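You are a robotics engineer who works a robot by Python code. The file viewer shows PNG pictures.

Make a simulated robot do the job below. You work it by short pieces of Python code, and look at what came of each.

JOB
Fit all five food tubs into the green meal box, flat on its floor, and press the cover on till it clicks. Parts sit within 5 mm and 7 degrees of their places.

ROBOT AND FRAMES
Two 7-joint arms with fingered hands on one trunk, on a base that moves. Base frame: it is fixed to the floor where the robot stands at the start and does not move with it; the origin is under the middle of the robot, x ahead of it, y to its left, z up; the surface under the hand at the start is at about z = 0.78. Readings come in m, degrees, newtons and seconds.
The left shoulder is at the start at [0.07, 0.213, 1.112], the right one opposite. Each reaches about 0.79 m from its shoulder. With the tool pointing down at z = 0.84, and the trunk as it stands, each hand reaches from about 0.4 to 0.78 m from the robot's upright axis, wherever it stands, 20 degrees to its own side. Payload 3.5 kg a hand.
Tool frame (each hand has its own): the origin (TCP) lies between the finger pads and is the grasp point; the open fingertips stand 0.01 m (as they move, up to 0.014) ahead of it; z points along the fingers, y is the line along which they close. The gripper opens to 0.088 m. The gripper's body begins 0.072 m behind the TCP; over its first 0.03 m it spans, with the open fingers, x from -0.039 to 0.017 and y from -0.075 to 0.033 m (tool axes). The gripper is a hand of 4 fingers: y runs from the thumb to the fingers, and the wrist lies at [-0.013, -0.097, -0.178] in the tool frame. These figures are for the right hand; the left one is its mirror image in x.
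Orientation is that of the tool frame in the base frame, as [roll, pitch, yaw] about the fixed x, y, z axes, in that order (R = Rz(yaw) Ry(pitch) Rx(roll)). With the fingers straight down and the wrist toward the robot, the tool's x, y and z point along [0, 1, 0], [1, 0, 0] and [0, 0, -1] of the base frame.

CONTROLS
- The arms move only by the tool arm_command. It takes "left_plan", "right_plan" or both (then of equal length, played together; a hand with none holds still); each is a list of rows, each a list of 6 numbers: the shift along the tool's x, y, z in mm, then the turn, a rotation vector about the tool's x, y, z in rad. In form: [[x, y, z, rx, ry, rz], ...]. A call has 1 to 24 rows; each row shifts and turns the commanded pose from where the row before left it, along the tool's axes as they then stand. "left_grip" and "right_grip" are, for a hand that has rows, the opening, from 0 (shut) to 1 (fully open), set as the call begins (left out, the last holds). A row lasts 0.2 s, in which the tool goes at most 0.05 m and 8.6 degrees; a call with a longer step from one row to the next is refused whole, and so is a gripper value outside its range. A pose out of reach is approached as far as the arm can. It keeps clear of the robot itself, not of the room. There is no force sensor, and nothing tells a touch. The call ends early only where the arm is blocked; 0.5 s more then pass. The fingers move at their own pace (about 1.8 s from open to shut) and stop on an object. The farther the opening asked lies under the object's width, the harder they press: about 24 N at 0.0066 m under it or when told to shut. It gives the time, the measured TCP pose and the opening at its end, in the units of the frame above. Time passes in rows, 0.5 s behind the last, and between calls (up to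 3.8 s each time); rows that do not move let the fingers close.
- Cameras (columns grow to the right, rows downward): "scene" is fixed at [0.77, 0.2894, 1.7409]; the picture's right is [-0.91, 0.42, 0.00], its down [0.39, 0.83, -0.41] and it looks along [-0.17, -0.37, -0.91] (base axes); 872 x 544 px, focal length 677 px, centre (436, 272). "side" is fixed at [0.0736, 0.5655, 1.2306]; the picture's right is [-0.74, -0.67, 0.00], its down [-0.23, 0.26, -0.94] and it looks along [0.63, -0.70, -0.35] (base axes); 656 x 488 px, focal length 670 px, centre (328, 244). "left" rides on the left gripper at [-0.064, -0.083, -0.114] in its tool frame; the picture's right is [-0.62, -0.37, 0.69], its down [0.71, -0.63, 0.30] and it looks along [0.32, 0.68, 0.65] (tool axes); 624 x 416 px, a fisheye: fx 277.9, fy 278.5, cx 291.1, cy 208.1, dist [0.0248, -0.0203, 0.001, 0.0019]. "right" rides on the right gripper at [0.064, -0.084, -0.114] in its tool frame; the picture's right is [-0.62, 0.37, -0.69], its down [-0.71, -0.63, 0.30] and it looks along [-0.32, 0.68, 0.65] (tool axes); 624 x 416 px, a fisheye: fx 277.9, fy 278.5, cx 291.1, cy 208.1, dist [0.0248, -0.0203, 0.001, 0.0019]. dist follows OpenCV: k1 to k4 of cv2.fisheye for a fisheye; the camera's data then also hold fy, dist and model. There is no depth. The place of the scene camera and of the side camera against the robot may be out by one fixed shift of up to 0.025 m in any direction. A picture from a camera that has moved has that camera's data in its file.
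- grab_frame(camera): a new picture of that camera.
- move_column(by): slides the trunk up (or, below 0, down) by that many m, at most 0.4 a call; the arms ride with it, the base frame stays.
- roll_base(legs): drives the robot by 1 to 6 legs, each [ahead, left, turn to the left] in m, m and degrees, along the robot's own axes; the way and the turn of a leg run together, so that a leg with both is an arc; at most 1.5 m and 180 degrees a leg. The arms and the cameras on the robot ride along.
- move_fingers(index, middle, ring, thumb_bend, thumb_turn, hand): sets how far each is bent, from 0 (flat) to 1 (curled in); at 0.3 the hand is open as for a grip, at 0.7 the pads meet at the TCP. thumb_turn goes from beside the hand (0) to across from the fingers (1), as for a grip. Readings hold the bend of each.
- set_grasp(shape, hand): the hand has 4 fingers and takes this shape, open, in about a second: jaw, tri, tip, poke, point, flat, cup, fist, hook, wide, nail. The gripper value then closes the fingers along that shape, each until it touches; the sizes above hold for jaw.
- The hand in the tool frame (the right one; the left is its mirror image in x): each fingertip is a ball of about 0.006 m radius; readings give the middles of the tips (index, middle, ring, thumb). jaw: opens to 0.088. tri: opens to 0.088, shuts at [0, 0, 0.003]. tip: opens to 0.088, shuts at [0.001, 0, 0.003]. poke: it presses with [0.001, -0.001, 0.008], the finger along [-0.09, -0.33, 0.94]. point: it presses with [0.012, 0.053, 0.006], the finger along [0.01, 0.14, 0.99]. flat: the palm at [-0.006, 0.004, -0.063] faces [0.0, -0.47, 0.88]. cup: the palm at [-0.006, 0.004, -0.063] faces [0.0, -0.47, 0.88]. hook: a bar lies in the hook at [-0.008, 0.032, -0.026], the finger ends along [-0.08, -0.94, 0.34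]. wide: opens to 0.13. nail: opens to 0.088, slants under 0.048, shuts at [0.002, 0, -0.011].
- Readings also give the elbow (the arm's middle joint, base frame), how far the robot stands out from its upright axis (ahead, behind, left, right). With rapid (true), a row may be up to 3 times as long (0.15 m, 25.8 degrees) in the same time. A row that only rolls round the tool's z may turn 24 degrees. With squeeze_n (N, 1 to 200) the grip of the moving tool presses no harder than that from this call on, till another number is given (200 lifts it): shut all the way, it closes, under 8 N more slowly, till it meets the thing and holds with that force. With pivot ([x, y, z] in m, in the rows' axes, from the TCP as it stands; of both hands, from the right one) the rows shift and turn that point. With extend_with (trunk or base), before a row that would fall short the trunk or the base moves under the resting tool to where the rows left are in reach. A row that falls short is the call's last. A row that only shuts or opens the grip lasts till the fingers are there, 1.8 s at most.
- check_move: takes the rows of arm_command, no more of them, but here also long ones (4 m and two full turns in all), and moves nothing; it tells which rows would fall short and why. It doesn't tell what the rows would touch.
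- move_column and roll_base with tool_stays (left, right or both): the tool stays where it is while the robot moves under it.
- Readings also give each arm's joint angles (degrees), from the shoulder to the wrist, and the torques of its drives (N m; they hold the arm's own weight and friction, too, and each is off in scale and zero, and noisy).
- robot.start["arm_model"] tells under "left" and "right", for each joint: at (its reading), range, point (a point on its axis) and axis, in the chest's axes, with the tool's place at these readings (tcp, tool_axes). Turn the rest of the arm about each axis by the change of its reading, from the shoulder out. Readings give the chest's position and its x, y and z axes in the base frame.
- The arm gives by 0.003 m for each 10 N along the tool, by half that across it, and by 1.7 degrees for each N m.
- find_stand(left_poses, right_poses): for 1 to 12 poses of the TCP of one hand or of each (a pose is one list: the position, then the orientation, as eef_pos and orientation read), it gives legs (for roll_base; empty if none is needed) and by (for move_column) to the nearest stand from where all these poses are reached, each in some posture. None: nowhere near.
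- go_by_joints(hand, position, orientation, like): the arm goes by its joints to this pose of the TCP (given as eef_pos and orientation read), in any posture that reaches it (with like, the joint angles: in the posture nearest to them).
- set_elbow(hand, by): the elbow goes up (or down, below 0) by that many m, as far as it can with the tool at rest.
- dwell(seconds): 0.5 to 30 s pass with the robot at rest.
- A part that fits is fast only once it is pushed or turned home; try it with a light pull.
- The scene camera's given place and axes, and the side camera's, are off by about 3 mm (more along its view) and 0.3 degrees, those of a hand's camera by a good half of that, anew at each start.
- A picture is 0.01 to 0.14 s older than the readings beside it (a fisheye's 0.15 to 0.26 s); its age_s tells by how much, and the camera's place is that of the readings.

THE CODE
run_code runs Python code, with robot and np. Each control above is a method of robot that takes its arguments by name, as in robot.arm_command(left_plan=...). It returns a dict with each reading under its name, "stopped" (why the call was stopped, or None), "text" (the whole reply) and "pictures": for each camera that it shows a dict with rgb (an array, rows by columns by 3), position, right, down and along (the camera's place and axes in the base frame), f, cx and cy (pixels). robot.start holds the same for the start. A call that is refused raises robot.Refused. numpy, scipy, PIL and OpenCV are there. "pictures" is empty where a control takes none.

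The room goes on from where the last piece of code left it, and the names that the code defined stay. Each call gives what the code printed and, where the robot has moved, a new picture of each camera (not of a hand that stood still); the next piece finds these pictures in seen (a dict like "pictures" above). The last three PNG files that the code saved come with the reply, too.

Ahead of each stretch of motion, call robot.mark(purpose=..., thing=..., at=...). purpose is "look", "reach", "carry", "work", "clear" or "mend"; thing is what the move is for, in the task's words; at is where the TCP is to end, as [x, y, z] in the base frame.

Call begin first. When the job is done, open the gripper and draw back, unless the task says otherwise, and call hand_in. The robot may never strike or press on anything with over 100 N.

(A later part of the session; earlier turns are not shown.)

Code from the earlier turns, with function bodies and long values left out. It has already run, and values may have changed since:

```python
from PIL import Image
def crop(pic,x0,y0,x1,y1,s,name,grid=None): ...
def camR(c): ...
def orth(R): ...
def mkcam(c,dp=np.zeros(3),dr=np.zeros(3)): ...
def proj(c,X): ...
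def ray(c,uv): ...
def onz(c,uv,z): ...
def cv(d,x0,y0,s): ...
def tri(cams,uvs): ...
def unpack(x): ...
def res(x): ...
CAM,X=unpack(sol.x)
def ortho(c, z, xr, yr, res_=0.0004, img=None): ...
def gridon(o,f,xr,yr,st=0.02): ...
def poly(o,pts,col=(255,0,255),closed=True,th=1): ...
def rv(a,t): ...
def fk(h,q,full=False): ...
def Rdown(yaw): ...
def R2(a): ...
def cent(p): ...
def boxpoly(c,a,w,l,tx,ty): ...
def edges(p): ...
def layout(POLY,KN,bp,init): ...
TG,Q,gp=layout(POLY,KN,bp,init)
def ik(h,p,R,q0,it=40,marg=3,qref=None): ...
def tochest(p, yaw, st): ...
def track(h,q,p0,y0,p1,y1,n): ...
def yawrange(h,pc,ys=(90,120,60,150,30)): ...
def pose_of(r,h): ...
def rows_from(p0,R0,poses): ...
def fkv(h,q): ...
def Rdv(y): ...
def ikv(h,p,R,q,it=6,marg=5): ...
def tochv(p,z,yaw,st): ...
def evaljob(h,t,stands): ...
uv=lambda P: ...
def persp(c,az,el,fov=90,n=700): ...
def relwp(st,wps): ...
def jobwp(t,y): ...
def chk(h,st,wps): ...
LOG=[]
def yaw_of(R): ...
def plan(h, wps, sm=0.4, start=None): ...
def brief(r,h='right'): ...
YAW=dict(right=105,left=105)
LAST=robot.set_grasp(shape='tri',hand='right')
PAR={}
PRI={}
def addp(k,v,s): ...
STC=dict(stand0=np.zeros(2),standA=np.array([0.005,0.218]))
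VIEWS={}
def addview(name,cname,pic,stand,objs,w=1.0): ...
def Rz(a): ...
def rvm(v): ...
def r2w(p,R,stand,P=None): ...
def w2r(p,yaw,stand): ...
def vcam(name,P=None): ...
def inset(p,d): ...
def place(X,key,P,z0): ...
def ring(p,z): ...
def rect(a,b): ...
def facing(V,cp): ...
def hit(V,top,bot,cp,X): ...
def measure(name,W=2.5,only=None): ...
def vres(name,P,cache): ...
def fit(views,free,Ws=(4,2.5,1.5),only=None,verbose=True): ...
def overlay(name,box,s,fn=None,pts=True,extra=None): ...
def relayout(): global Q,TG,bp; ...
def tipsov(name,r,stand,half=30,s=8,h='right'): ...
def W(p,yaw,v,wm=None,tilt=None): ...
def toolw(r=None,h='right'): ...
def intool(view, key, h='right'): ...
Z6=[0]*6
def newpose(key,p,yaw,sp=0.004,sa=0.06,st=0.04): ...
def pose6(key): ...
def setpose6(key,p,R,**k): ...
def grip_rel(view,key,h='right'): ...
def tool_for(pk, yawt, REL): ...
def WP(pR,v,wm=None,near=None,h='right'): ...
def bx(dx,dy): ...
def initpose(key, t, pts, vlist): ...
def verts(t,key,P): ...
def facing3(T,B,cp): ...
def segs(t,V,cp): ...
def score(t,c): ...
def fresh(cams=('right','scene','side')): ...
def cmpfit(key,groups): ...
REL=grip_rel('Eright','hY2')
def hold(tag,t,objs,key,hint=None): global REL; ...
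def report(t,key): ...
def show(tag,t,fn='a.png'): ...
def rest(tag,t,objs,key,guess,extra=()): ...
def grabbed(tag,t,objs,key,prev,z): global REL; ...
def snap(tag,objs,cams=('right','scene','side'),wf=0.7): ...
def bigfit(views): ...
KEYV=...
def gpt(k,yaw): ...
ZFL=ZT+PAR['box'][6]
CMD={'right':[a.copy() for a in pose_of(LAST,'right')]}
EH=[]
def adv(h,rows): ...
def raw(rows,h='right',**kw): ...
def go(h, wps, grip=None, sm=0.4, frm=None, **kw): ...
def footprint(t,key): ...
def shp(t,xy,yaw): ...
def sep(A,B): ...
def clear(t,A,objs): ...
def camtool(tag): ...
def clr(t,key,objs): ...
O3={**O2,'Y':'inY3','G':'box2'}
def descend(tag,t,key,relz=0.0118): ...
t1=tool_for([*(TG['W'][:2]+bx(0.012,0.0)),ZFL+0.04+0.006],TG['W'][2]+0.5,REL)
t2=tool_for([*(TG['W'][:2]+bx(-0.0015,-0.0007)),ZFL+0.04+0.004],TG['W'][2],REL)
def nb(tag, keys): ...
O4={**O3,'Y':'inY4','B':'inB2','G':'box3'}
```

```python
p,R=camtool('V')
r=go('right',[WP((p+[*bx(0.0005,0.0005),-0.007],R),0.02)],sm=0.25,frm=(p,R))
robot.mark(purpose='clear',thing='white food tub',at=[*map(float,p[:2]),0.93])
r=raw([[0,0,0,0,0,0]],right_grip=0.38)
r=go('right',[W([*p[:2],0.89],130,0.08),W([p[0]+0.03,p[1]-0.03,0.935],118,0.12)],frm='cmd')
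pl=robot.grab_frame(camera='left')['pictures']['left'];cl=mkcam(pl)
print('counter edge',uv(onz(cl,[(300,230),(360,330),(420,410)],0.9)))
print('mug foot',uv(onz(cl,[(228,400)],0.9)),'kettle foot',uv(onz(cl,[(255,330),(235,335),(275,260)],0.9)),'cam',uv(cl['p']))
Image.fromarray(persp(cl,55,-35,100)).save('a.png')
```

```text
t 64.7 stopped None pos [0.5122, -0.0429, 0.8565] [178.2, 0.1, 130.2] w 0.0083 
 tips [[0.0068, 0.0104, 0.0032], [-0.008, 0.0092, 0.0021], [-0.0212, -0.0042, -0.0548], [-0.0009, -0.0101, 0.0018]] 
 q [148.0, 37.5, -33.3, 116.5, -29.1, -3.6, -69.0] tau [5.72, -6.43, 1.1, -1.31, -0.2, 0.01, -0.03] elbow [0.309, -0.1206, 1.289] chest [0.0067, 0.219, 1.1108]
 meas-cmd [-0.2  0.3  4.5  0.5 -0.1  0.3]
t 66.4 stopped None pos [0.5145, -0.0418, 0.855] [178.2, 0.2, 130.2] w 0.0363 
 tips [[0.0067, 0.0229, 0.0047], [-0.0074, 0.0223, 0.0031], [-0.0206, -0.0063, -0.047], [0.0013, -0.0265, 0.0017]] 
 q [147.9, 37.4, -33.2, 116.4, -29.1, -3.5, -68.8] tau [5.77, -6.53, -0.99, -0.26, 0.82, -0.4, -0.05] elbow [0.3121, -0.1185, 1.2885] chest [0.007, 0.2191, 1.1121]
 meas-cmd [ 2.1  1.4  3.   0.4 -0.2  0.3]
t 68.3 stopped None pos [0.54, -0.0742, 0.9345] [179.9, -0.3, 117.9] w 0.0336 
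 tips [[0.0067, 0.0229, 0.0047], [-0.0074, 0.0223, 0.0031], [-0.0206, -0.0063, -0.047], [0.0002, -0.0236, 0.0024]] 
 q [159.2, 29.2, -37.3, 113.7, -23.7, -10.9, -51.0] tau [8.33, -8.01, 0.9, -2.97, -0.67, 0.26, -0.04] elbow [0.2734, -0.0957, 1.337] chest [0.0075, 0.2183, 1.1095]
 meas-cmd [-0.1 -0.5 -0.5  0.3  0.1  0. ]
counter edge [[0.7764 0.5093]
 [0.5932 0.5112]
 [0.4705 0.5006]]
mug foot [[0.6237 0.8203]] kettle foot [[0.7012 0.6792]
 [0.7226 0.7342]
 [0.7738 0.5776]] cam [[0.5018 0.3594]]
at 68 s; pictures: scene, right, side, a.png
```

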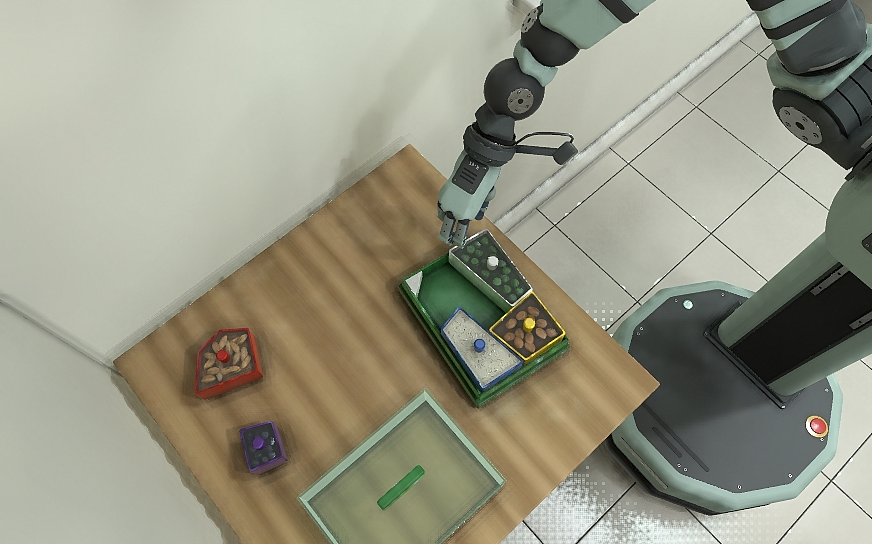

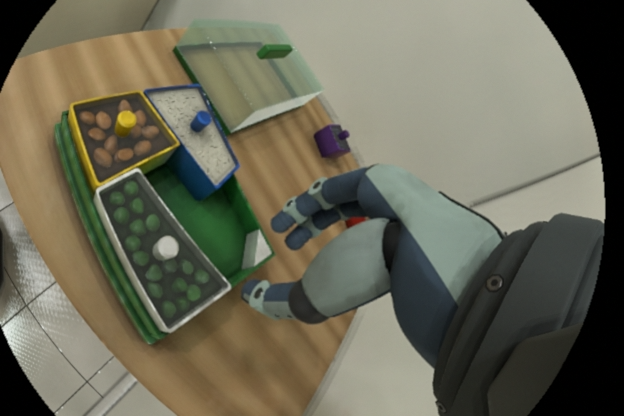

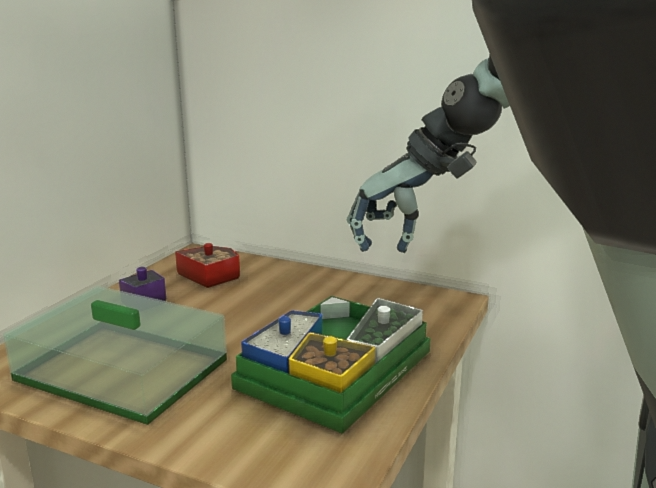

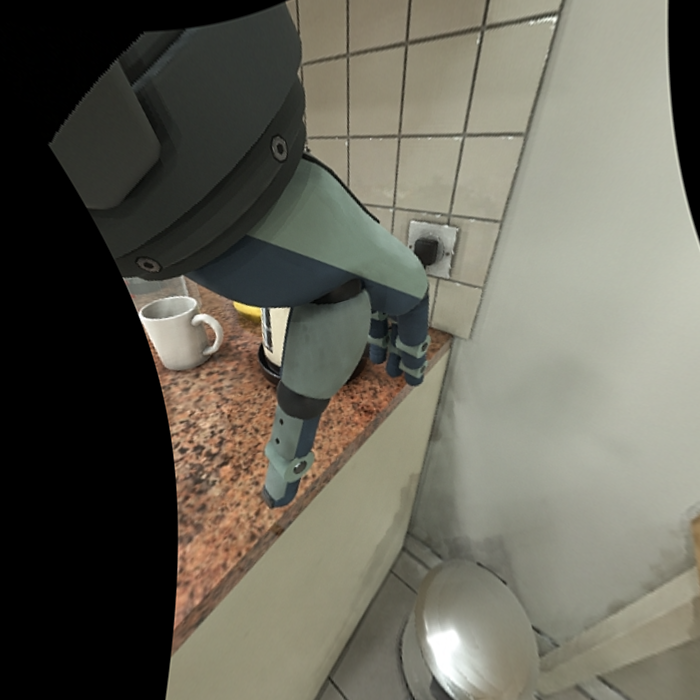

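```python
O4['G']='box0'
rest('X','W',O4,'inW1',PAR['hW4'][:3],['inY4','inB2']);O4['W']='inW1'
KEYV+=['Rright','Xright','Xscene','Xside']
VIEWS['Rright']['objs']['G']='box0'
sd=bigfit(KEYV);relayout()
for t in 'YBW': report(t,O4[t]);clr(t,O4[t],O4)
for d in((0,0),(0.0005,-0.0005),(-0.001,0.001)): print(d,clear('R',shp('R',TG['R'][:2]+bx(*d),TG['R'][2]),O4))
print('leg foot',onz(cl,[(566,254),(572,261),(578,255)],0.0),uv(onz(cl,[(566,254),(572,261),(578,255)],0.0)))
b=onz(CAM['scene'],[(611,440),(640,482),(710,513),(795,492),(838,440),(843,395),(615,335),(660,288)],0.12);print('base rim',np.linalg.norm(b[:,:2]-[0.005,0.218],axis=1))
crop(pl,480,150,624,330,5,'b.png',10)
overlay('Xscene',(390,220,580,420),5,'a.png');
```

```text
{'Xright': (380, 0.26), 'Xscene': (475, 0.17), 'Xside': (492, 0.18)}
W off target (box axes, mm) [-1.4 -0.9] yaw -0.13
n [-0.3936  0.2553 -0.0527 -1.2287 -0.231   4.4205]
{'Y': array([  0.5109,   0.063 , -82.3111]), 'B': array([   0.5865,    0.0595, -118.8631]), 'R': array([ 0.5904, -0.0439, 28.3879]), 'W': array([ 0.5152, -0.0429, 74.4133]), 'P': array([   0.5518,    0.0076, -154.7281])}
[2.7669 2.5469 2.2675 2.4884 2.3247 2.2393 2.4442 1.9004 2.491  1.8557 2.208  2.5525 2.0821 2.277  2.0876 2.2273] [2.1234 0.9198 2.3227 2.2858 1.8362 1.8091 1.4945 1.7539 1.7937 1.5327 1.5755 1.739  1.8853 1.6536 1.7234 2.3925 1.5667 1.2736]
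Y off target (box axes, mm) [ 0.2 -0.4] yaw 1.43
bottom {'walls': [113.6, 119.5, 1.1, 1.3, 55.9], 'B': np.float64(1.3), 'W': np.float64(1.7)} top {'walls': [113.6, 119.5, 1.1, 1.3, 55.9], 'B': np.float64(1.3), 'W': np.float64(1.7)} low z over rim [-22.4 -22.4 -22.4 -22.4]
B off target (box axes, mm) [-0.2  0.5] yaw 0.76
bottom {'walls': [48.2, 83.0, 72.5, 1.5, 0.7], 'Y': np.float64(1.3), 'W': np.float64(50.0)} top {'walls': [48.2, 83.0, 72.5, 1.5, 0.7], 'Y': np.float64(1.3), 'W': np.float64(50.0)} low z over rim [-22.4 -22.4 -22.4 -22.4]
W off target (box axes, mm) [-1.4 -1. ] yaw -0.04
bottom {'walls': [32.1, 0.5, 0.2, 76.0, 74.7], 'Y': np.float64(1.7), 'B': np.float64(50.0)} top {'walls': [32.1, 0.5, 0.2, 76.0, 74.7], 'Y': np.float64(1.7), 'B': np.float64(50.0)} low z over rim [-22.4 -22.4 -22.4 -22.4]
(0, 0) {'walls': [2.3, 1.8, 58.2, 107.3, 0.9], 'Y': np.float64(56.1), 'B': np.float64(2.7), 'W': np.float64(3.9)}
(0.0005, -0.0005) {'walls': [1.6, 1.3, 58.7, 107.8, 0.4], 'Y': np.float64(56.7), 'B': np.float64(3.3), 'W': np.float64(4.2)}
(-0.001, 0.001) {'walls': [3.7, 2.8, 57.2, 106.3, 1.9], 'Y': np.float64(54.8), 'B': np.float64(1.4), 'W': np.float64(3.1)}
leg foot [[0.4277 0.1927 0.    ]
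 [0.3902 0.1829 0.    ]
 [0.395  0.1481 0.    ]] [[0.4648 0.0632]
 [0.4261 0.0645]
 [0.4208 0.0299]]
base rim [0.2596 0.2673 0.2642 0.2744 0.3111 0.3326 0.2581 0.2966]
at 68 s; pictures: b.png, a.png
```

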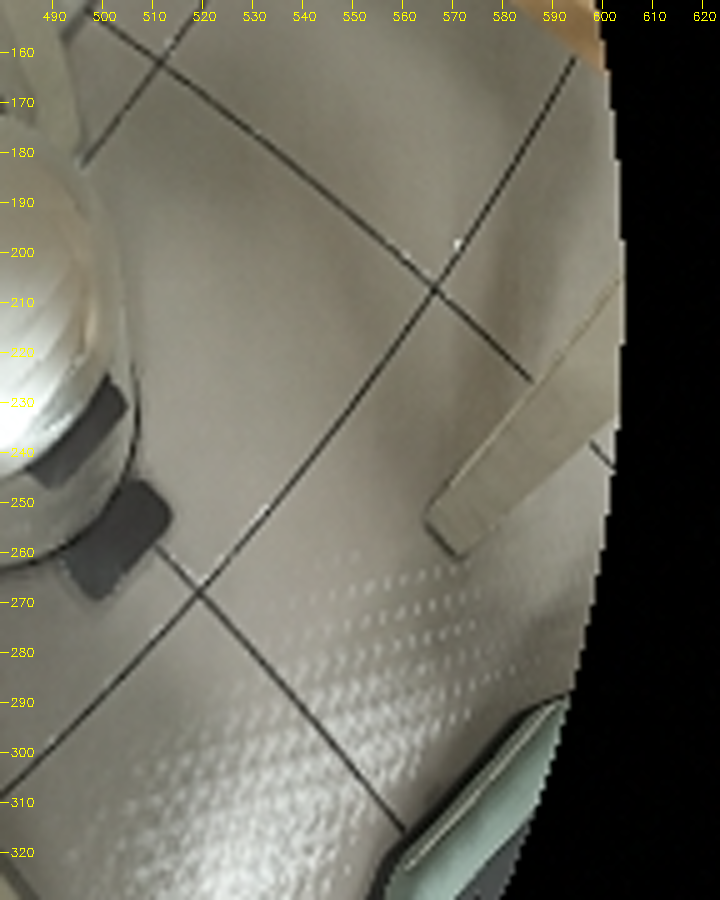

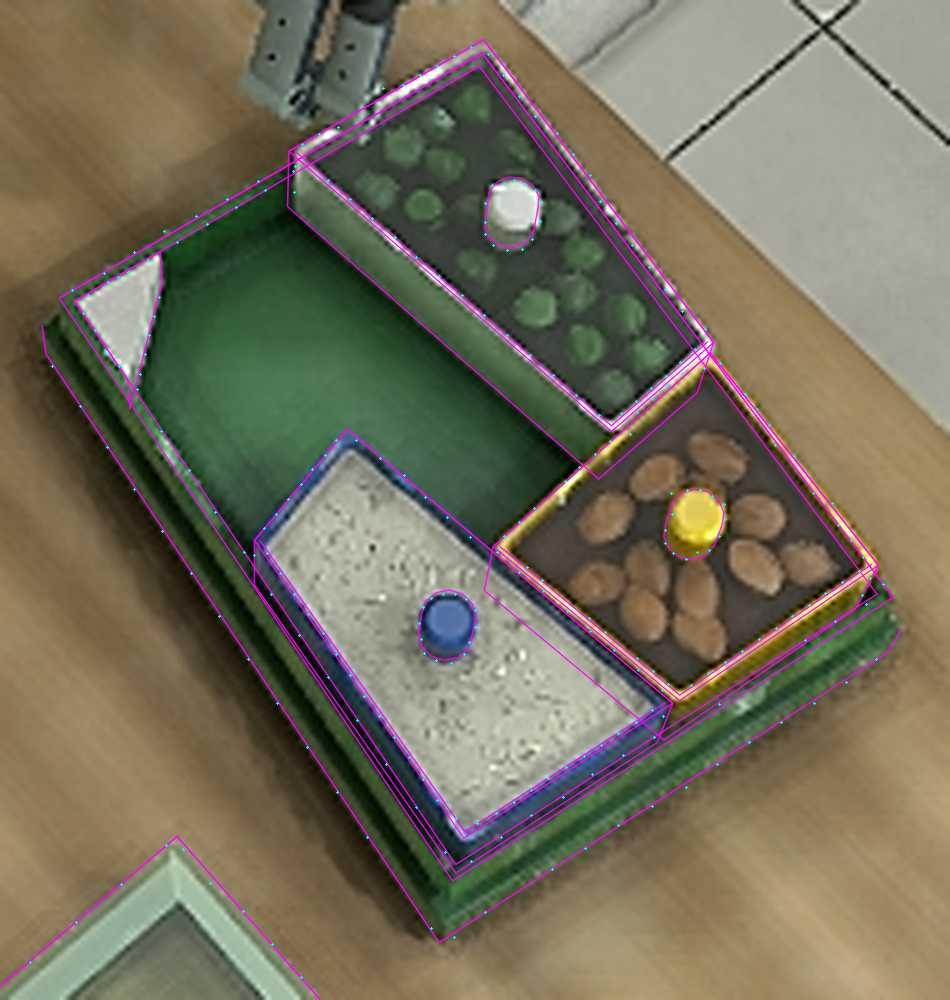

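```python
def chk2(st,wps,h='right'):
    cur=LAST['robot x, y, heading'];out=[]
    for p,y in wps:
        xy=R2(cur[2]-st[2])@(np.array(p[:2])-np.array(st[:2]))+cur[:2];out.append(([xy[0],xy[1],p[2]-st[3]],Rdown(y-st[2]+cur[2])))
    return robot.check_move(**{h+'_plan':rows_from(*pose_of(LAST,h),out)})['text']
def jw(a,b,y,dy,zg,zp,zc): return [([*a,zg+0.04],y),([*a,zg],y),([*a,zc],y),([*(a+b)/2,zc],y+dy/2),([*b,zc],y+dy),([*b,zp],y+dy)]
ys=list(range(50,141,15));print(ys)
for st in [(0.09,0.17,30,0),(0.09,0.17,34,0),(0.09,0.14,30,0),(0.09,0.15,27,0)]:
    print(st,' '.join(t+':'+''.join('#' if chk2(st,jw(PAR['po'+t+'0'][:2],TG[t][:2],y,TG[t][2],0.832,0.854,0.925)).startswith('every') else '.' for y in ys) for t in 'RP'),
      'left hand',uv(R2(st[2])@[0.513,0.229]+st[:2]))
    for dz in(0,0.08,0.14):
        s2=(*st[:3],dz);print('   cover',dz,[chk2(s2,jw(PAR['cov0'][:2],PAR['box0'][:2],y,dy,0.862,0.88,0.96))[:60].split('\n')[0] for y,dy in((16,81.7),(16,-98.3))])
```

```text
[50, 65, 80, 95, 110, 125, 140]
(0.09, 0.17, 30, 0) R:####... P:######. left hand [[0.5799 0.4799]]
   cover 0 ['right hand would fall short: row 5, 6 (row 5: joint 1, 4 at ', 'every row is in reach']
   cover 0.08 ['right hand would fall short: row 5, 6 (row 5: joint 4 at its', 'every row is in reach']
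   cover 0.14 ['right hand would fall short: row 5 (row 5: joint 4 at its en', 'every row is in reach']
(0.09, 0.17, 34, 0) R:#####.. P:######. left hand [[0.555  0.5101]]
   cover 0 ['right hand would fall short: row 5, 6 (row 5: joint 1, 4 at ', 'every row is in reach']
   cover 0.08 ['right hand would fall short: row 5, 6 (row 5: joint 4 at its', 'every row is in reach']
   cover 0.14 ['right hand would fall short: row 5 (row 5: joint 4 at its en', 'every row is in reach']
(0.09, 0.14, 30, 0) R:#####.. P:######. left hand [[0.5714 0.4511]]
   cover 0 ['right hand would fall short: row 5, 6 (row 5: joint 1, 4 at ', 'every row is in reach']
   cover 0.08 ['right hand would fall short: row 5, 6 (row 5: joint 4 at its', 'every row is in reach']
   cover 0.14 ['right hand would fall short: row 5 (row 5: joint 4 at its en', 'every row is in reach']
(0.09, 0.15, 27, 0) R:####... P:######. left hand [[0.5916 0.4369]]
   cover 0 ['right hand would fall short: row 5, 6 (row 5: joint 1, 4 at ', 'every row is in reach']
   cover 0.08 ['right hand would fall short: row 5, 6 (row 5: joint 4 at its', 'every row is in reach']
   cover 0.14 ['every row is in reach', 'every row is in reach']
at 68 s; pictures: scene, side
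```

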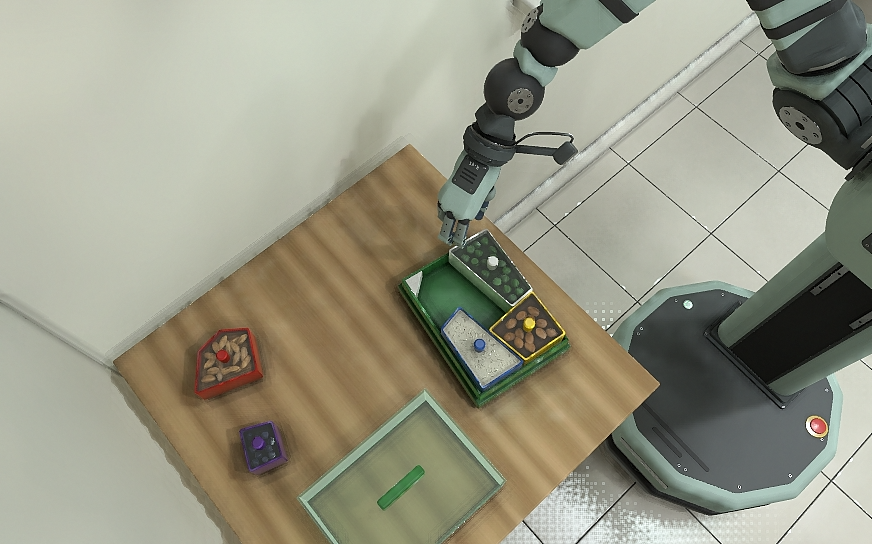

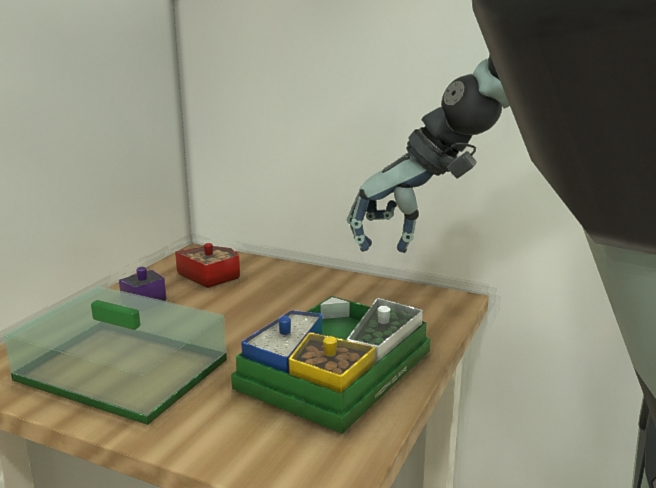

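```python
robot.mark(purpose='reach',thing='red food tub',at=[0.914,-0.083,0.832])
pb,Rb=pose_of(LAST,'right');eb=pb-CMD['right'][0];Eb=Rb@CMD['right'][1].T
LAST=robot.roll_base(legs=[[0.0515,-0.094,14]]);LOG.append(LAST);brief(LAST);print(LAST['robot x, y, heading'],LAST['left_eef_pos'])
pm,Rm=pose_of(LAST,'right');CMD['right']=[pm-eb,Eb.T@Rm];YAW['right']=132
```

```text
t 70.2 stopped None pos [0.6783, -0.0026, 0.9359] [179.9, -0.3, 132.0] w 0.0336 
 tips [[0.0067, 0.0229, 0.0047], [-0.0074, 0.0223, 0.0031], [-0.0206, -0.0063, -0.047], [0.0002, -0.0236, 0.0024]] 
 q [159.2, 29.3, -37.3, 113.6, -23.7, -11.0, -51.0] tau [9.1, -8.04, 1.03, -2.95, -0.74, 0.27, -0.01] elbow [0.4275, -0.089, 1.3362] chest [0.0909, 0.1507, 1.1118]
[0.0886, 0.1496, 29.0] [0.428, 0.5991, 1.0931]
at 70 s; pictures: scene, right, left, side
```

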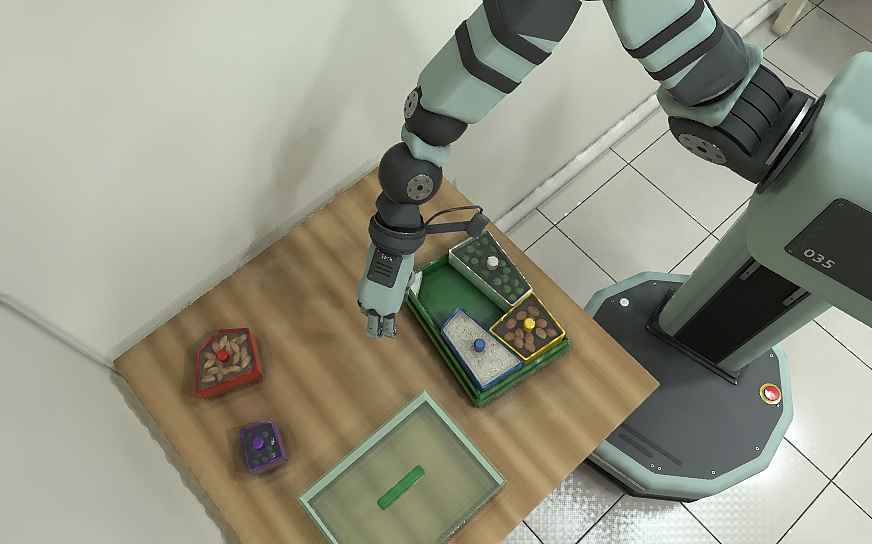

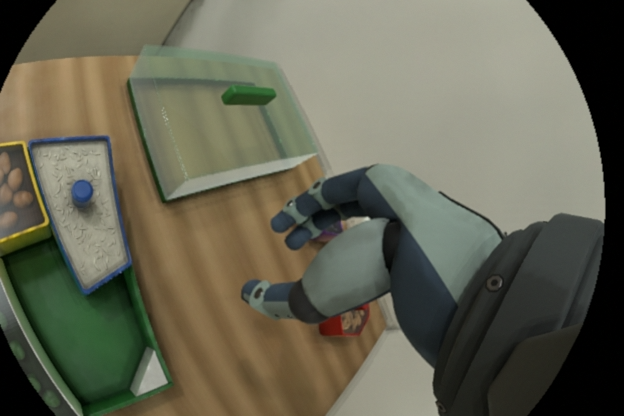

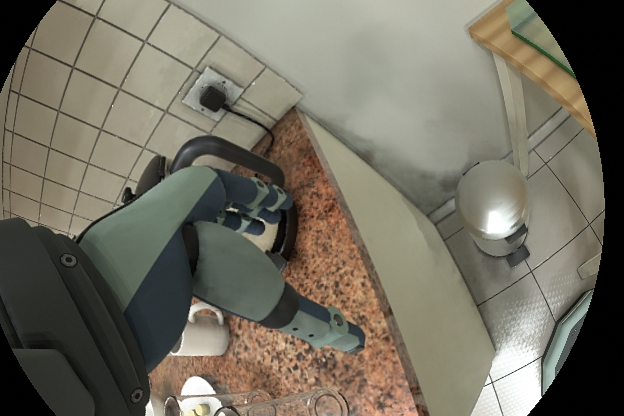

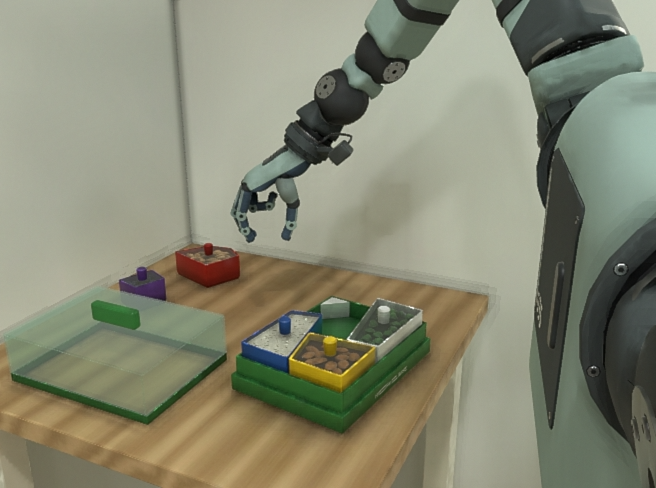

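```python
STC['standB']=np.array([0.0886,0.1496]);addp('standB',PAR['standA'],[0.004,0.004,0.008]);STAND='standB'
snap('Y',O4);fit(['Yright'],['standB'],Ws=(6,4,2.5));fit(['Yright'],['standB','n_Yright'],Ws=(2,1.5));print(PAR['standB']*1000,PAR['n_Yright']*1000)
g=gpt(PAR['poR0'],68)
robot.mark(purpose='reach',thing='red food tub',at=[*map(float,g),0.832])
r=go('right',[W([*g,0.90],68,0.13),W([*g,0.862],68,0.06)],frm='cmd')
```

```text
{'Yright': (275, 0.37)}
{'Yright': (267, 0.28)}
[ 0.0425  0.485  -0.3876] [ 0.0002  0.0332 -0.5124 -1.2421 -0.9396 -0.3378]
t 74.0 stopped None pos [0.9164, -0.0799, 0.8605] [-179.9, -0.3, 67.9] w 0.0336 
 tips [[0.0067, 0.0229, 0.0047], [-0.0074, 0.0223, 0.0031], [-0.0206, -0.0063, -0.047], [0.0002, -0.0236, 0.0024]] 
 q [104.8, 31.7, -10.2, 39.7, 9.6, -26.9, 11.5] tau [15.8, -2.0, -0.75, -5.14, 0.24, 0.42, -0.04] elbow [0.5485, -0.0233, 1.1478] chest [0.0911, 0.1514, 1.1116]
 meas-cmd [ 2.5  1.3 -1.5  0.3 -0.  -0.1]
at 74 s; pictures: scene, right, side
```

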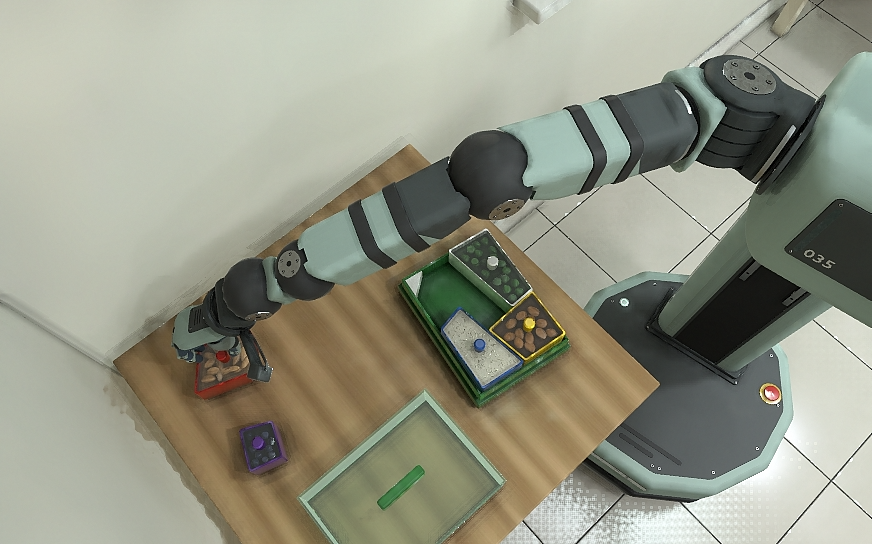

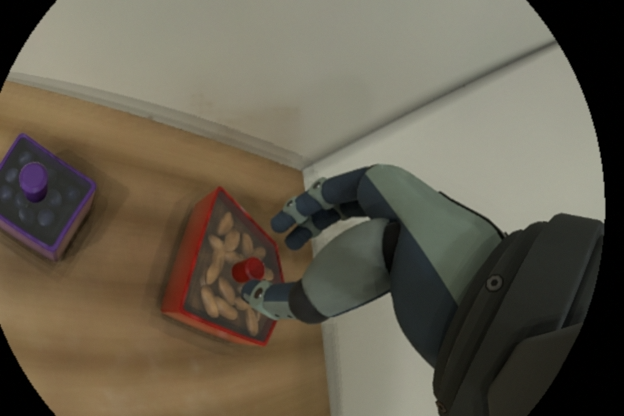

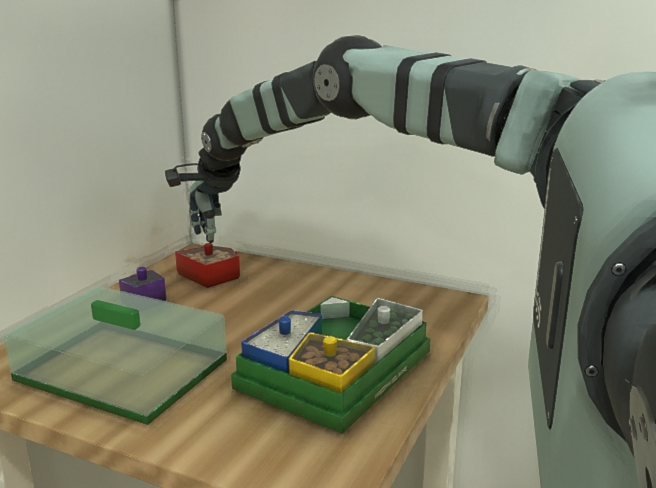

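```python
snap('Z',O4);fit(['Zright'],['n_Zright'],Ws=(5,3,2))
KEYV+=['Yright','Zright'];sd=bigfit(KEYV);relayout()
print(PAR['standB']*1000,PAR['n_Zright']*1000,PAR['poR0'],PAR['cam_right']*1000)
pt,Rt=camtool('Z');print('tool by camera',pt,'by reading',toolw()[0],'knob in tool',Rt.T@(verts('R','poR0',PAR)['kt'].mean(0)-pt))
overlay('Zright',(60,100,360,400),3,'b.png');
```

```text
{'Zright': (168, 0.36)}
{'Y': array([  0.5109,   0.063 , -82.3621]), 'B': array([   0.5864,    0.0596, -118.846 ]), 'R': array([ 0.5903, -0.044 , 28.3371]), 'W': array([ 0.5151, -0.0428, 74.3027]), 'P': array([   0.5517,    0.0076, -154.6893])}
[2.7591 2.5821 2.4137 2.6779 2.5658 2.2409 2.3541 1.8874 2.4657 1.9121 2.4778 2.6235 2.0769 2.3517 1.9891 2.1827] [2.1163 0.9711 2.5343 2.066  1.904  1.7221 1.3904 1.6901 1.6621 1.5303 1.4942 1.7292 1.9415 1.6899 1.6692 2.2241 1.408  1.1041]
[0.2386 0.0927 1.1288] [ 0.1349  0.1621 -0.6882  0.3923  0.0014  0.7119] [ 0.9144 -0.0824  0.    ] [-1.1986  1.7316 -1.554   3.2557  1.4877 -0.1218]
tool by camera [ 0.9171 -0.0786  0.8598] by reading [ 0.9169 -0.0789  0.8605] knob in tool [-0.0047 -0.0011  0.0213]
at 74 s; pictures: b.png
```

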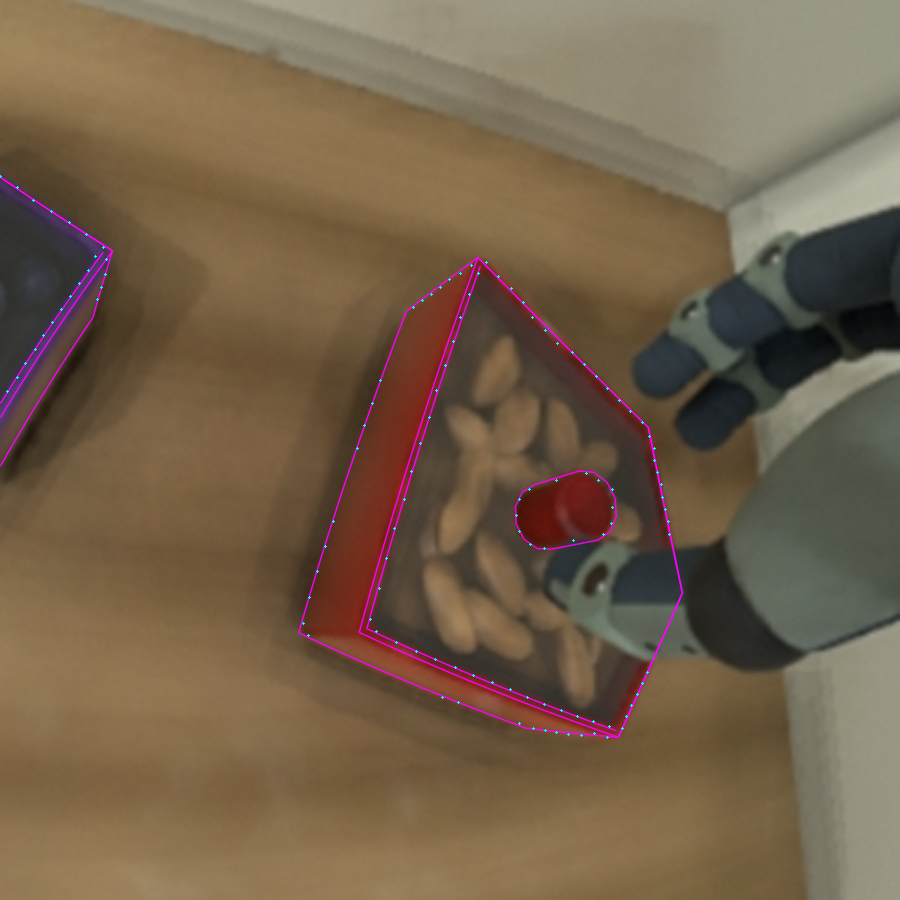

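```python
def descend(tag,t,key,relz=0.012):
    pt,Rt=camtool(tag);y=YAW['right'];g=gpt(PAR[key],y);z=PAR['zt'][0]+0.04+relz
    de=(np.array([-0.3,0.5,1.3])-EH[-1][:3])*[0.5,0.5,0.8]/1000
    return go('right',[W([*g,z+0.014],y,0.05),W([*g,z],y,0.04)],sm=0.3,frm=(pt+de,Rt))
r=descend('Z','R','poR0')
```

```text
t 75.4 stopped None pos [0.9123, -0.0824, 0.8316] [180.0, -0.3, 67.9] w 0.0338 
 tips [[0.0067, 0.0229, 0.0047], [-0.0074, 0.0223, 0.0031], [-0.0206, -0.0063, -0.047], [0.0002, -0.0236, 0.0024]] 
 q [100.6, 32.3, -8.7, 38.2, 8.7, -24.8, 12.6] tau [13.97, -1.27, -0.49, -4.36, 0.08, 0.03, -0.04] elbow [0.5487, -0.0211, 1.1263] chest [0.0901, 0.1529, 1.1116]
 meas-cmd [ 0.6  1.  -0.5  0.6 -0.1 -0.1]
at 75 s; pictures: scene, right, side
```

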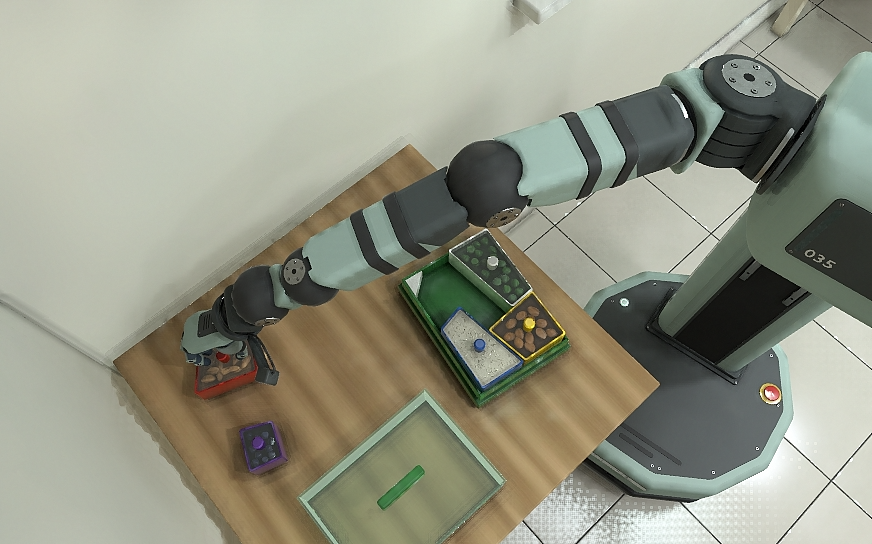

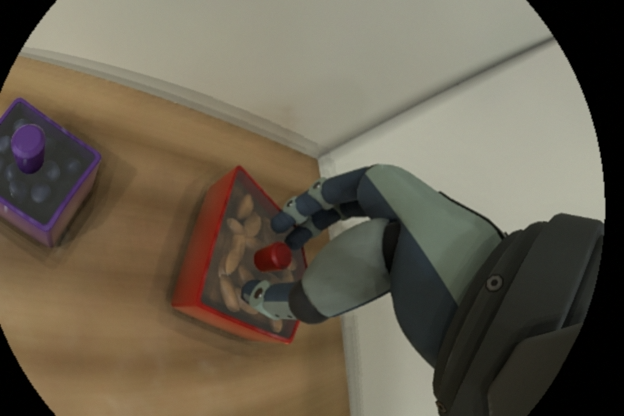

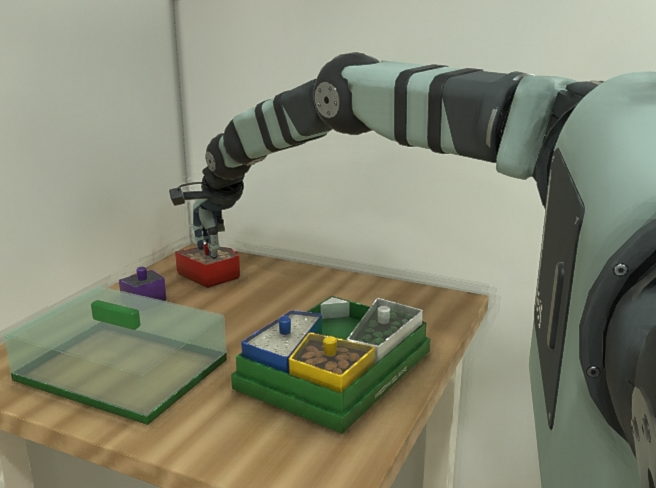

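```python
def knobrel(tag,t,objs):
    snap(tag,objs,('right',));fit([tag+'right'],['n_%sright'%tag],Ws=(5,3,1.5));pt,Rt=camtool(tag)
    k=Rt.T@(np.r_[PAR[objs[t]][:2],PAR['zt'][0]+0.04]-pt);print('knob base in tool',k*1000,'n',PAR['n_%sright'%tag]*1000);return k
k=knobrel('a','R',O4)
```

```text
{'aright': (149, 0.27)}
knob base in tool [ 0.032   1.2677 12.9336] n [ 0.28   -0.4895  1.2409 -1.2282 -0.636  -0.1769]
at 75 s; pictures: none, as the robot has not moved
```

```python
r=raw([[0,0,1,0,0,0],Z6,Z6],right_grip=0.05,squeeze_n=13)
ZT=PAR['zt'][0];ZRIM=ZT+PAR['box'][3];ZFL=ZT+PAR['box'][6];ZTOP=ZFL+PAR['tub'][0]
grabbed('b','R',O4,'hR1','poR0',ZT)
assert abs(REL[0][0]+0.001)<0.004 and LAST['right_gripper_width']<0.018
tg=tool_for([*(TG['R'][:2]+bx(0.0005,-0.0005)),ZTOP+0.04+0.008],TG['R'][2],REL);print(tg[0],yaw_of(tg[1]))
p,R=toolw()
robot.mark(purpose='carry',thing='red food tub',at=[*map(float,TG['R'][:2]),0.856])
r=go('right',[W(p+[-0.004,0,0.03],68,0.07),W(p+[-0.08,0.008,0.085],74,0.14),WP((tg[0]+[0,0,0.018],tg[1]),0.14,36,near=100),WP(tg,0.05,near=100)],frm='cmd')
```

```text
t 76.5 stopped None pos [0.9135, -0.0831, 0.8307] [179.9, -0.4, 68.0] w 0.0121 
 tips [[0.007, 0.0085, 0.0031], [-0.0071, 0.0092, 0.002], [-0.0206, -0.0063, -0.047], [0.0001, -0.0119, 0.0026]] 
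 q [100.5, 32.3, -8.7, 38.2, 8.7, -24.7, 12.7] tau [12.88, -1.08, -0.41, -3.18, 0.14, -0.01, -0.03] elbow [0.5471, -0.0214, 1.13] chest [0.09, 0.153, 1.1116]
 meas-cmd [ 1.8  0.3 -0.4  0.7 -0.3 -0. ]
{'bright': (152, 0.23), 'bscene': (438, 0.17), 'bside': (476, 0.17)}
R off target (box axes, mm) [316.2 -81.8] yaw -28.3 above floor -24.3 tilt [-0.29 -0.11]
n [ 0.1666  0.2029  1.2971 -0.214  -0.6795  0.3755] rel [-0.5862  0.5807 12.6746]
[ 0.5903 -0.044   0.9059] 96.38299807351774
t 81.2 stopped None pos [0.5918, -0.0448, 0.9027] [179.9, -1.0, 96.4] w 0.0082 
 tips [[0.007, 0.0085, 0.0031], [-0.0077, 0.0085, 0.0032], [-0.0214, -0.0047, -0.0544], [-0.0002, -0.0106, 0.0018]] 
 q [155.0, 15.6, -51.1, 140.2, -28.3, 20.6, -28.3] tau [7.12, -5.26, -0.51, -2.44, -0.63, 0.45, -0.01] elbow [0.4167, -0.0264, 1.3549] chest [0.0898, 0.1526, 1.1118]
 meas-cmd [ 2.  -0.1 -3.2  0.4 -0.1  0.1]
at 81 s; pictures: scene, right, side
```

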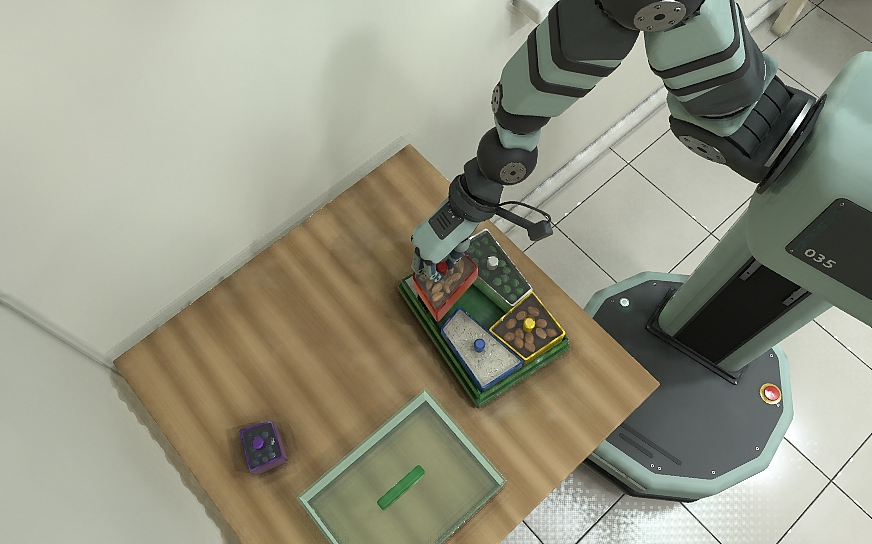

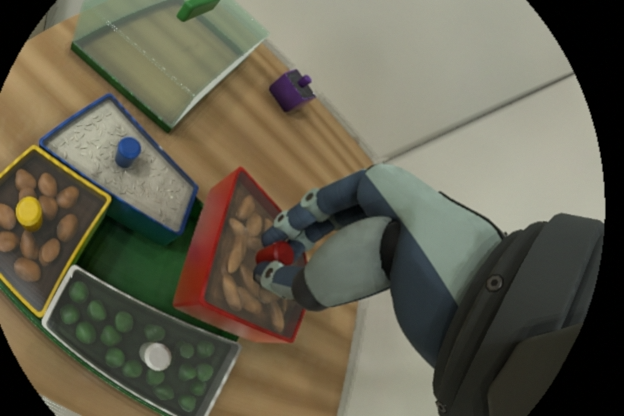

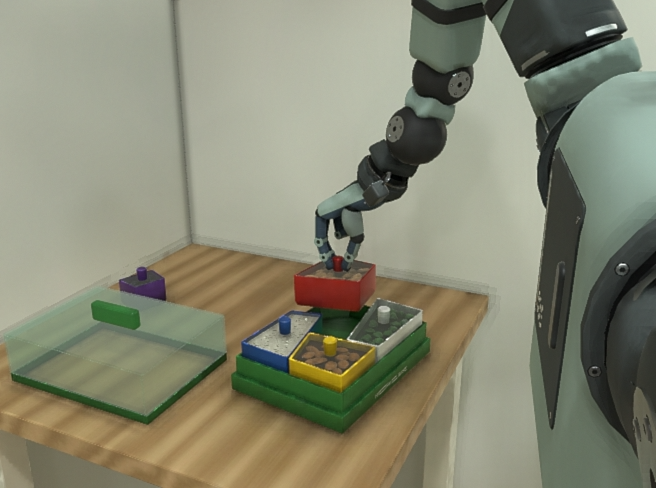

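```python
hold('c','R',O4,'hR2');clr('R','hR2',O4);show('c','R','h1.png')
```

```text
{'cright': (360, 0.29), 'cscene': (415, 0.19), 'cside': (451, 0.2)}
R off target (box axes, mm) [ 2.1 -2.8] yaw -0.72 above floor 46.9 tilt [0.16 1.66]
n [-0.6002 -0.238   1.4403  0.5763 -0.6561 -0.5505] rel [-2.4509  0.8074 13.5793]
bottom {'walls': [-0.3, -0.8, 59.6, 110.5, 0.1], 'Y': np.float64(59.0), 'B': np.float64(5.5), 'W': np.float64(3.8)} top {'walls': [-1.2, -1.0, 60.7, 110.8, -1.0], 'Y': np.float64(59.6), 'B': np.float64(6.1), 'W': np.float64(4.8)} low z over rim [23.6 24.7 25.5 23.3 23. ]
at 81 s; pictures: none, as the robot has not moved
```

```python
t1=tool_for([*(TG['R'][:2]+bx(0.0003,-0.0005)),ZTOP+0.04+0.0],TG['R'][2],REL)
t2=tool_for([*(TG['R'][:2]+bx(0.0,0.0)),ZRIM+0.04+0.005],TG['R'][2],REL)
r=go('right',[WP(t1,0.02,10),WP(t2,0.03)],sm=0.3,frm=camtool('c'))
```

```text
t 82.8 stopped None pos [0.5873, -0.0427, 0.883] [178.6, -0.6, 97.2] w 0.0082 
 tips [[0.007, 0.0085, 0.0031], [-0.0077, 0.0085, 0.0032], [-0.0214, -0.0047, -0.0544], [-0.0012, -0.0105, 0.0024]] 
 q [152.3, 20.2, -49.6, 141.2, -29.6, 26.9, -33.1] tau [7.53, -5.3, -0.26, -1.38, -0.66, 0.47, -0.04] elbow [0.4352, -0.0399, 1.3425] chest [0.0898, 0.1526, 1.1118]
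 meas-cmd [ 0.4 -0.4 -3.7  0.3  0.2  0.1]
at 83 s; pictures: scene, right, side
```

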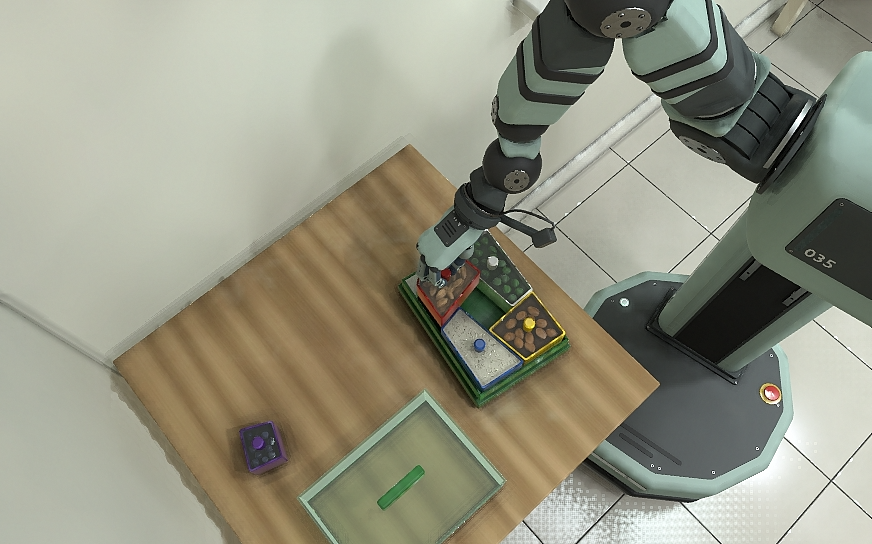

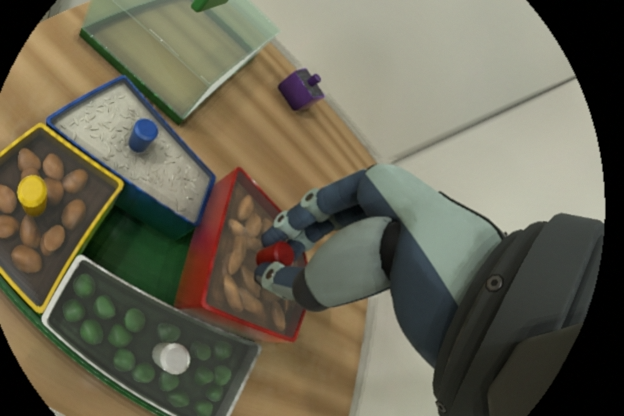

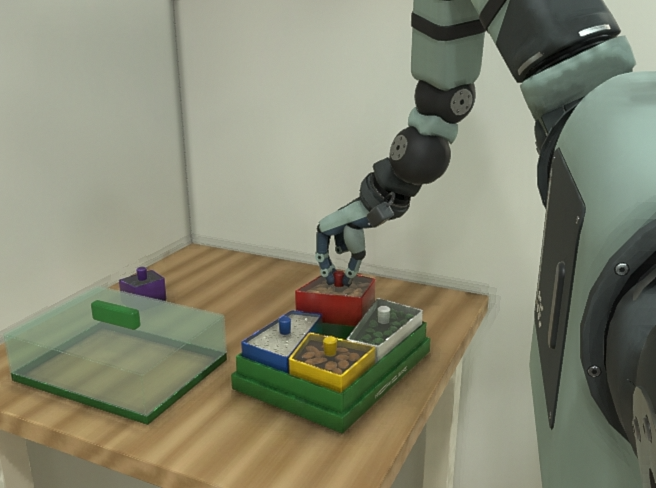

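```python
hold('d','R',O4,'hR3');clr('R','hR3',O4);show('d','R','h1.png')
```

```text
{'dright': (336, 0.33), 'dscene': (403, 0.19), 'dside': (437, 0.2)}
R off target (box axes, mm) [-0.9 -0.5] yaw 2.0 above floor 27.1 tilt [-0.35  0.02]
n [-1.5794 -0.9586  0.5126 -1.4836  0.8179 -0.0164] rel [-1.966   2.9287 12.7847]
bottom {'walls': [1.4, -0.1, 56.6, 106.9, 1.5], 'Y': np.float64(56.0), 'B': np.float64(1.9), 'W': np.float64(1.8)} top {'walls': [1.5, 0.2, 56.7, 106.7, 1.4], 'Y': np.float64(55.8), 'B': np.float64(1.7), 'W': np.float64(1.9)} low z over rim [4.5 4.6 4.3 4.  4.3]
at 83 s; pictures: none, as the robot has not moved
```

```python
t1=tool_for([*(TG['R'][:2]+bx(-0.0003,0.0003)),ZRIM+0.04+0.001],TG['R'][2],REL)
t2=tool_for([*(TG['R'][:2]+bx(0.0,0.0)),ZRIM+0.04-0.007],TG['R'][2],REL)
t3=tool_for([*(TG['R'][:2]+bx(0.001,-0.001)),ZFL+0.04-0.004],TG['R'][2],REL)
r=go('right',[WP(t1,0.014,8),WP(t2,0.02),WP(t3,0.03)],sm=0.25,frm=camtool('d'))
```

```text
t 84.6 stopped None pos [0.588, -0.043, 0.8561] [178.3, -1.0, 95.3] w 0.0083 
 tips [[0.007, 0.0085, 0.0031], [-0.0077, 0.0085, 0.0032], [-0.0214, -0.0047, -0.0544], [0.0002, -0.0103, 0.0018]] 
 q [146.5, 24.6, -46.0, 139.5, -29.4, 33.1, -32.1] tau [6.26, -5.09, -0.01, -0.8, -0.35, -0.13, 0.09] elbow [0.4587, -0.0473, 1.3164] chest [0.0899, 0.1513, 1.1121]
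 meas-cmd [-1.  -0.4  0.5  0.4 -0.   0.2]
at 85 s; pictures: scene, right, side
```

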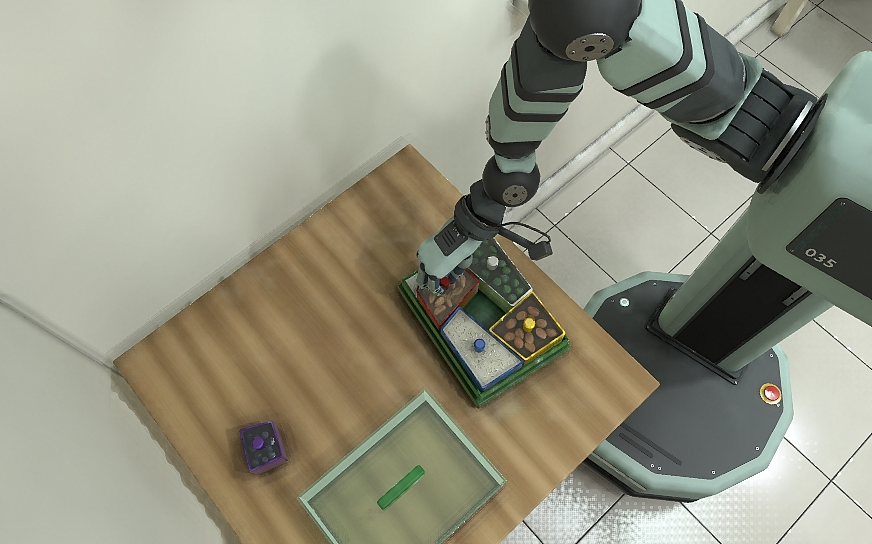

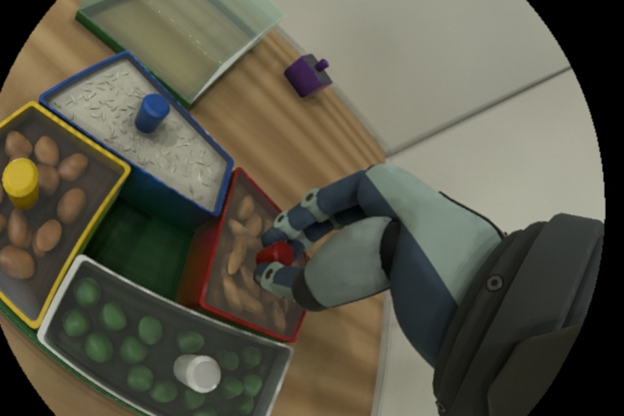

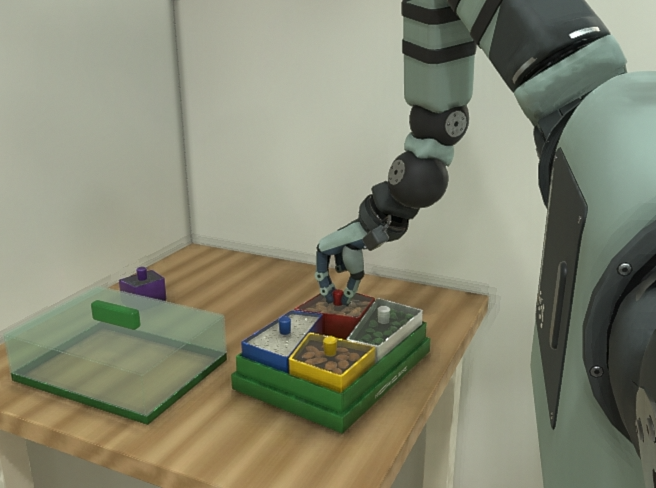

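```python
hold('e','R',O4,'hR4');clr('R','hR4',O4);show('e','R','h1.png')
```

```text
{'eright': (282, 0.29), 'escene': (392, 0.19), 'eside': (413, 0.18)}
R off target (box axes, mm) [0.3 0. ] yaw -0.81 above floor -0.4 tilt [-0.16 -0.34]
n [-0.6201 -0.5526  0.1632 -0.1911  3.6719  1.4184] rel [-1.6147  2.6582 12.7426]
bottom {'walls': [1.9, 1.7, 59.0, 108.1, 0.7], 'Y': np.float64(56.5), 'B': np.float64(3.0), 'W': np.float64(3.7)} top {'walls': [2.1, 1.8, 58.8, 108.0, 0.9], 'Y': np.float64(56.3), 'B': np.float64(2.8), 'W': np.float64(3.5)} low z over rim [-23.  -23.3 -23.5 -23.2 -23. ]
at 85 s; pictures: none, as the robot has not moved
```

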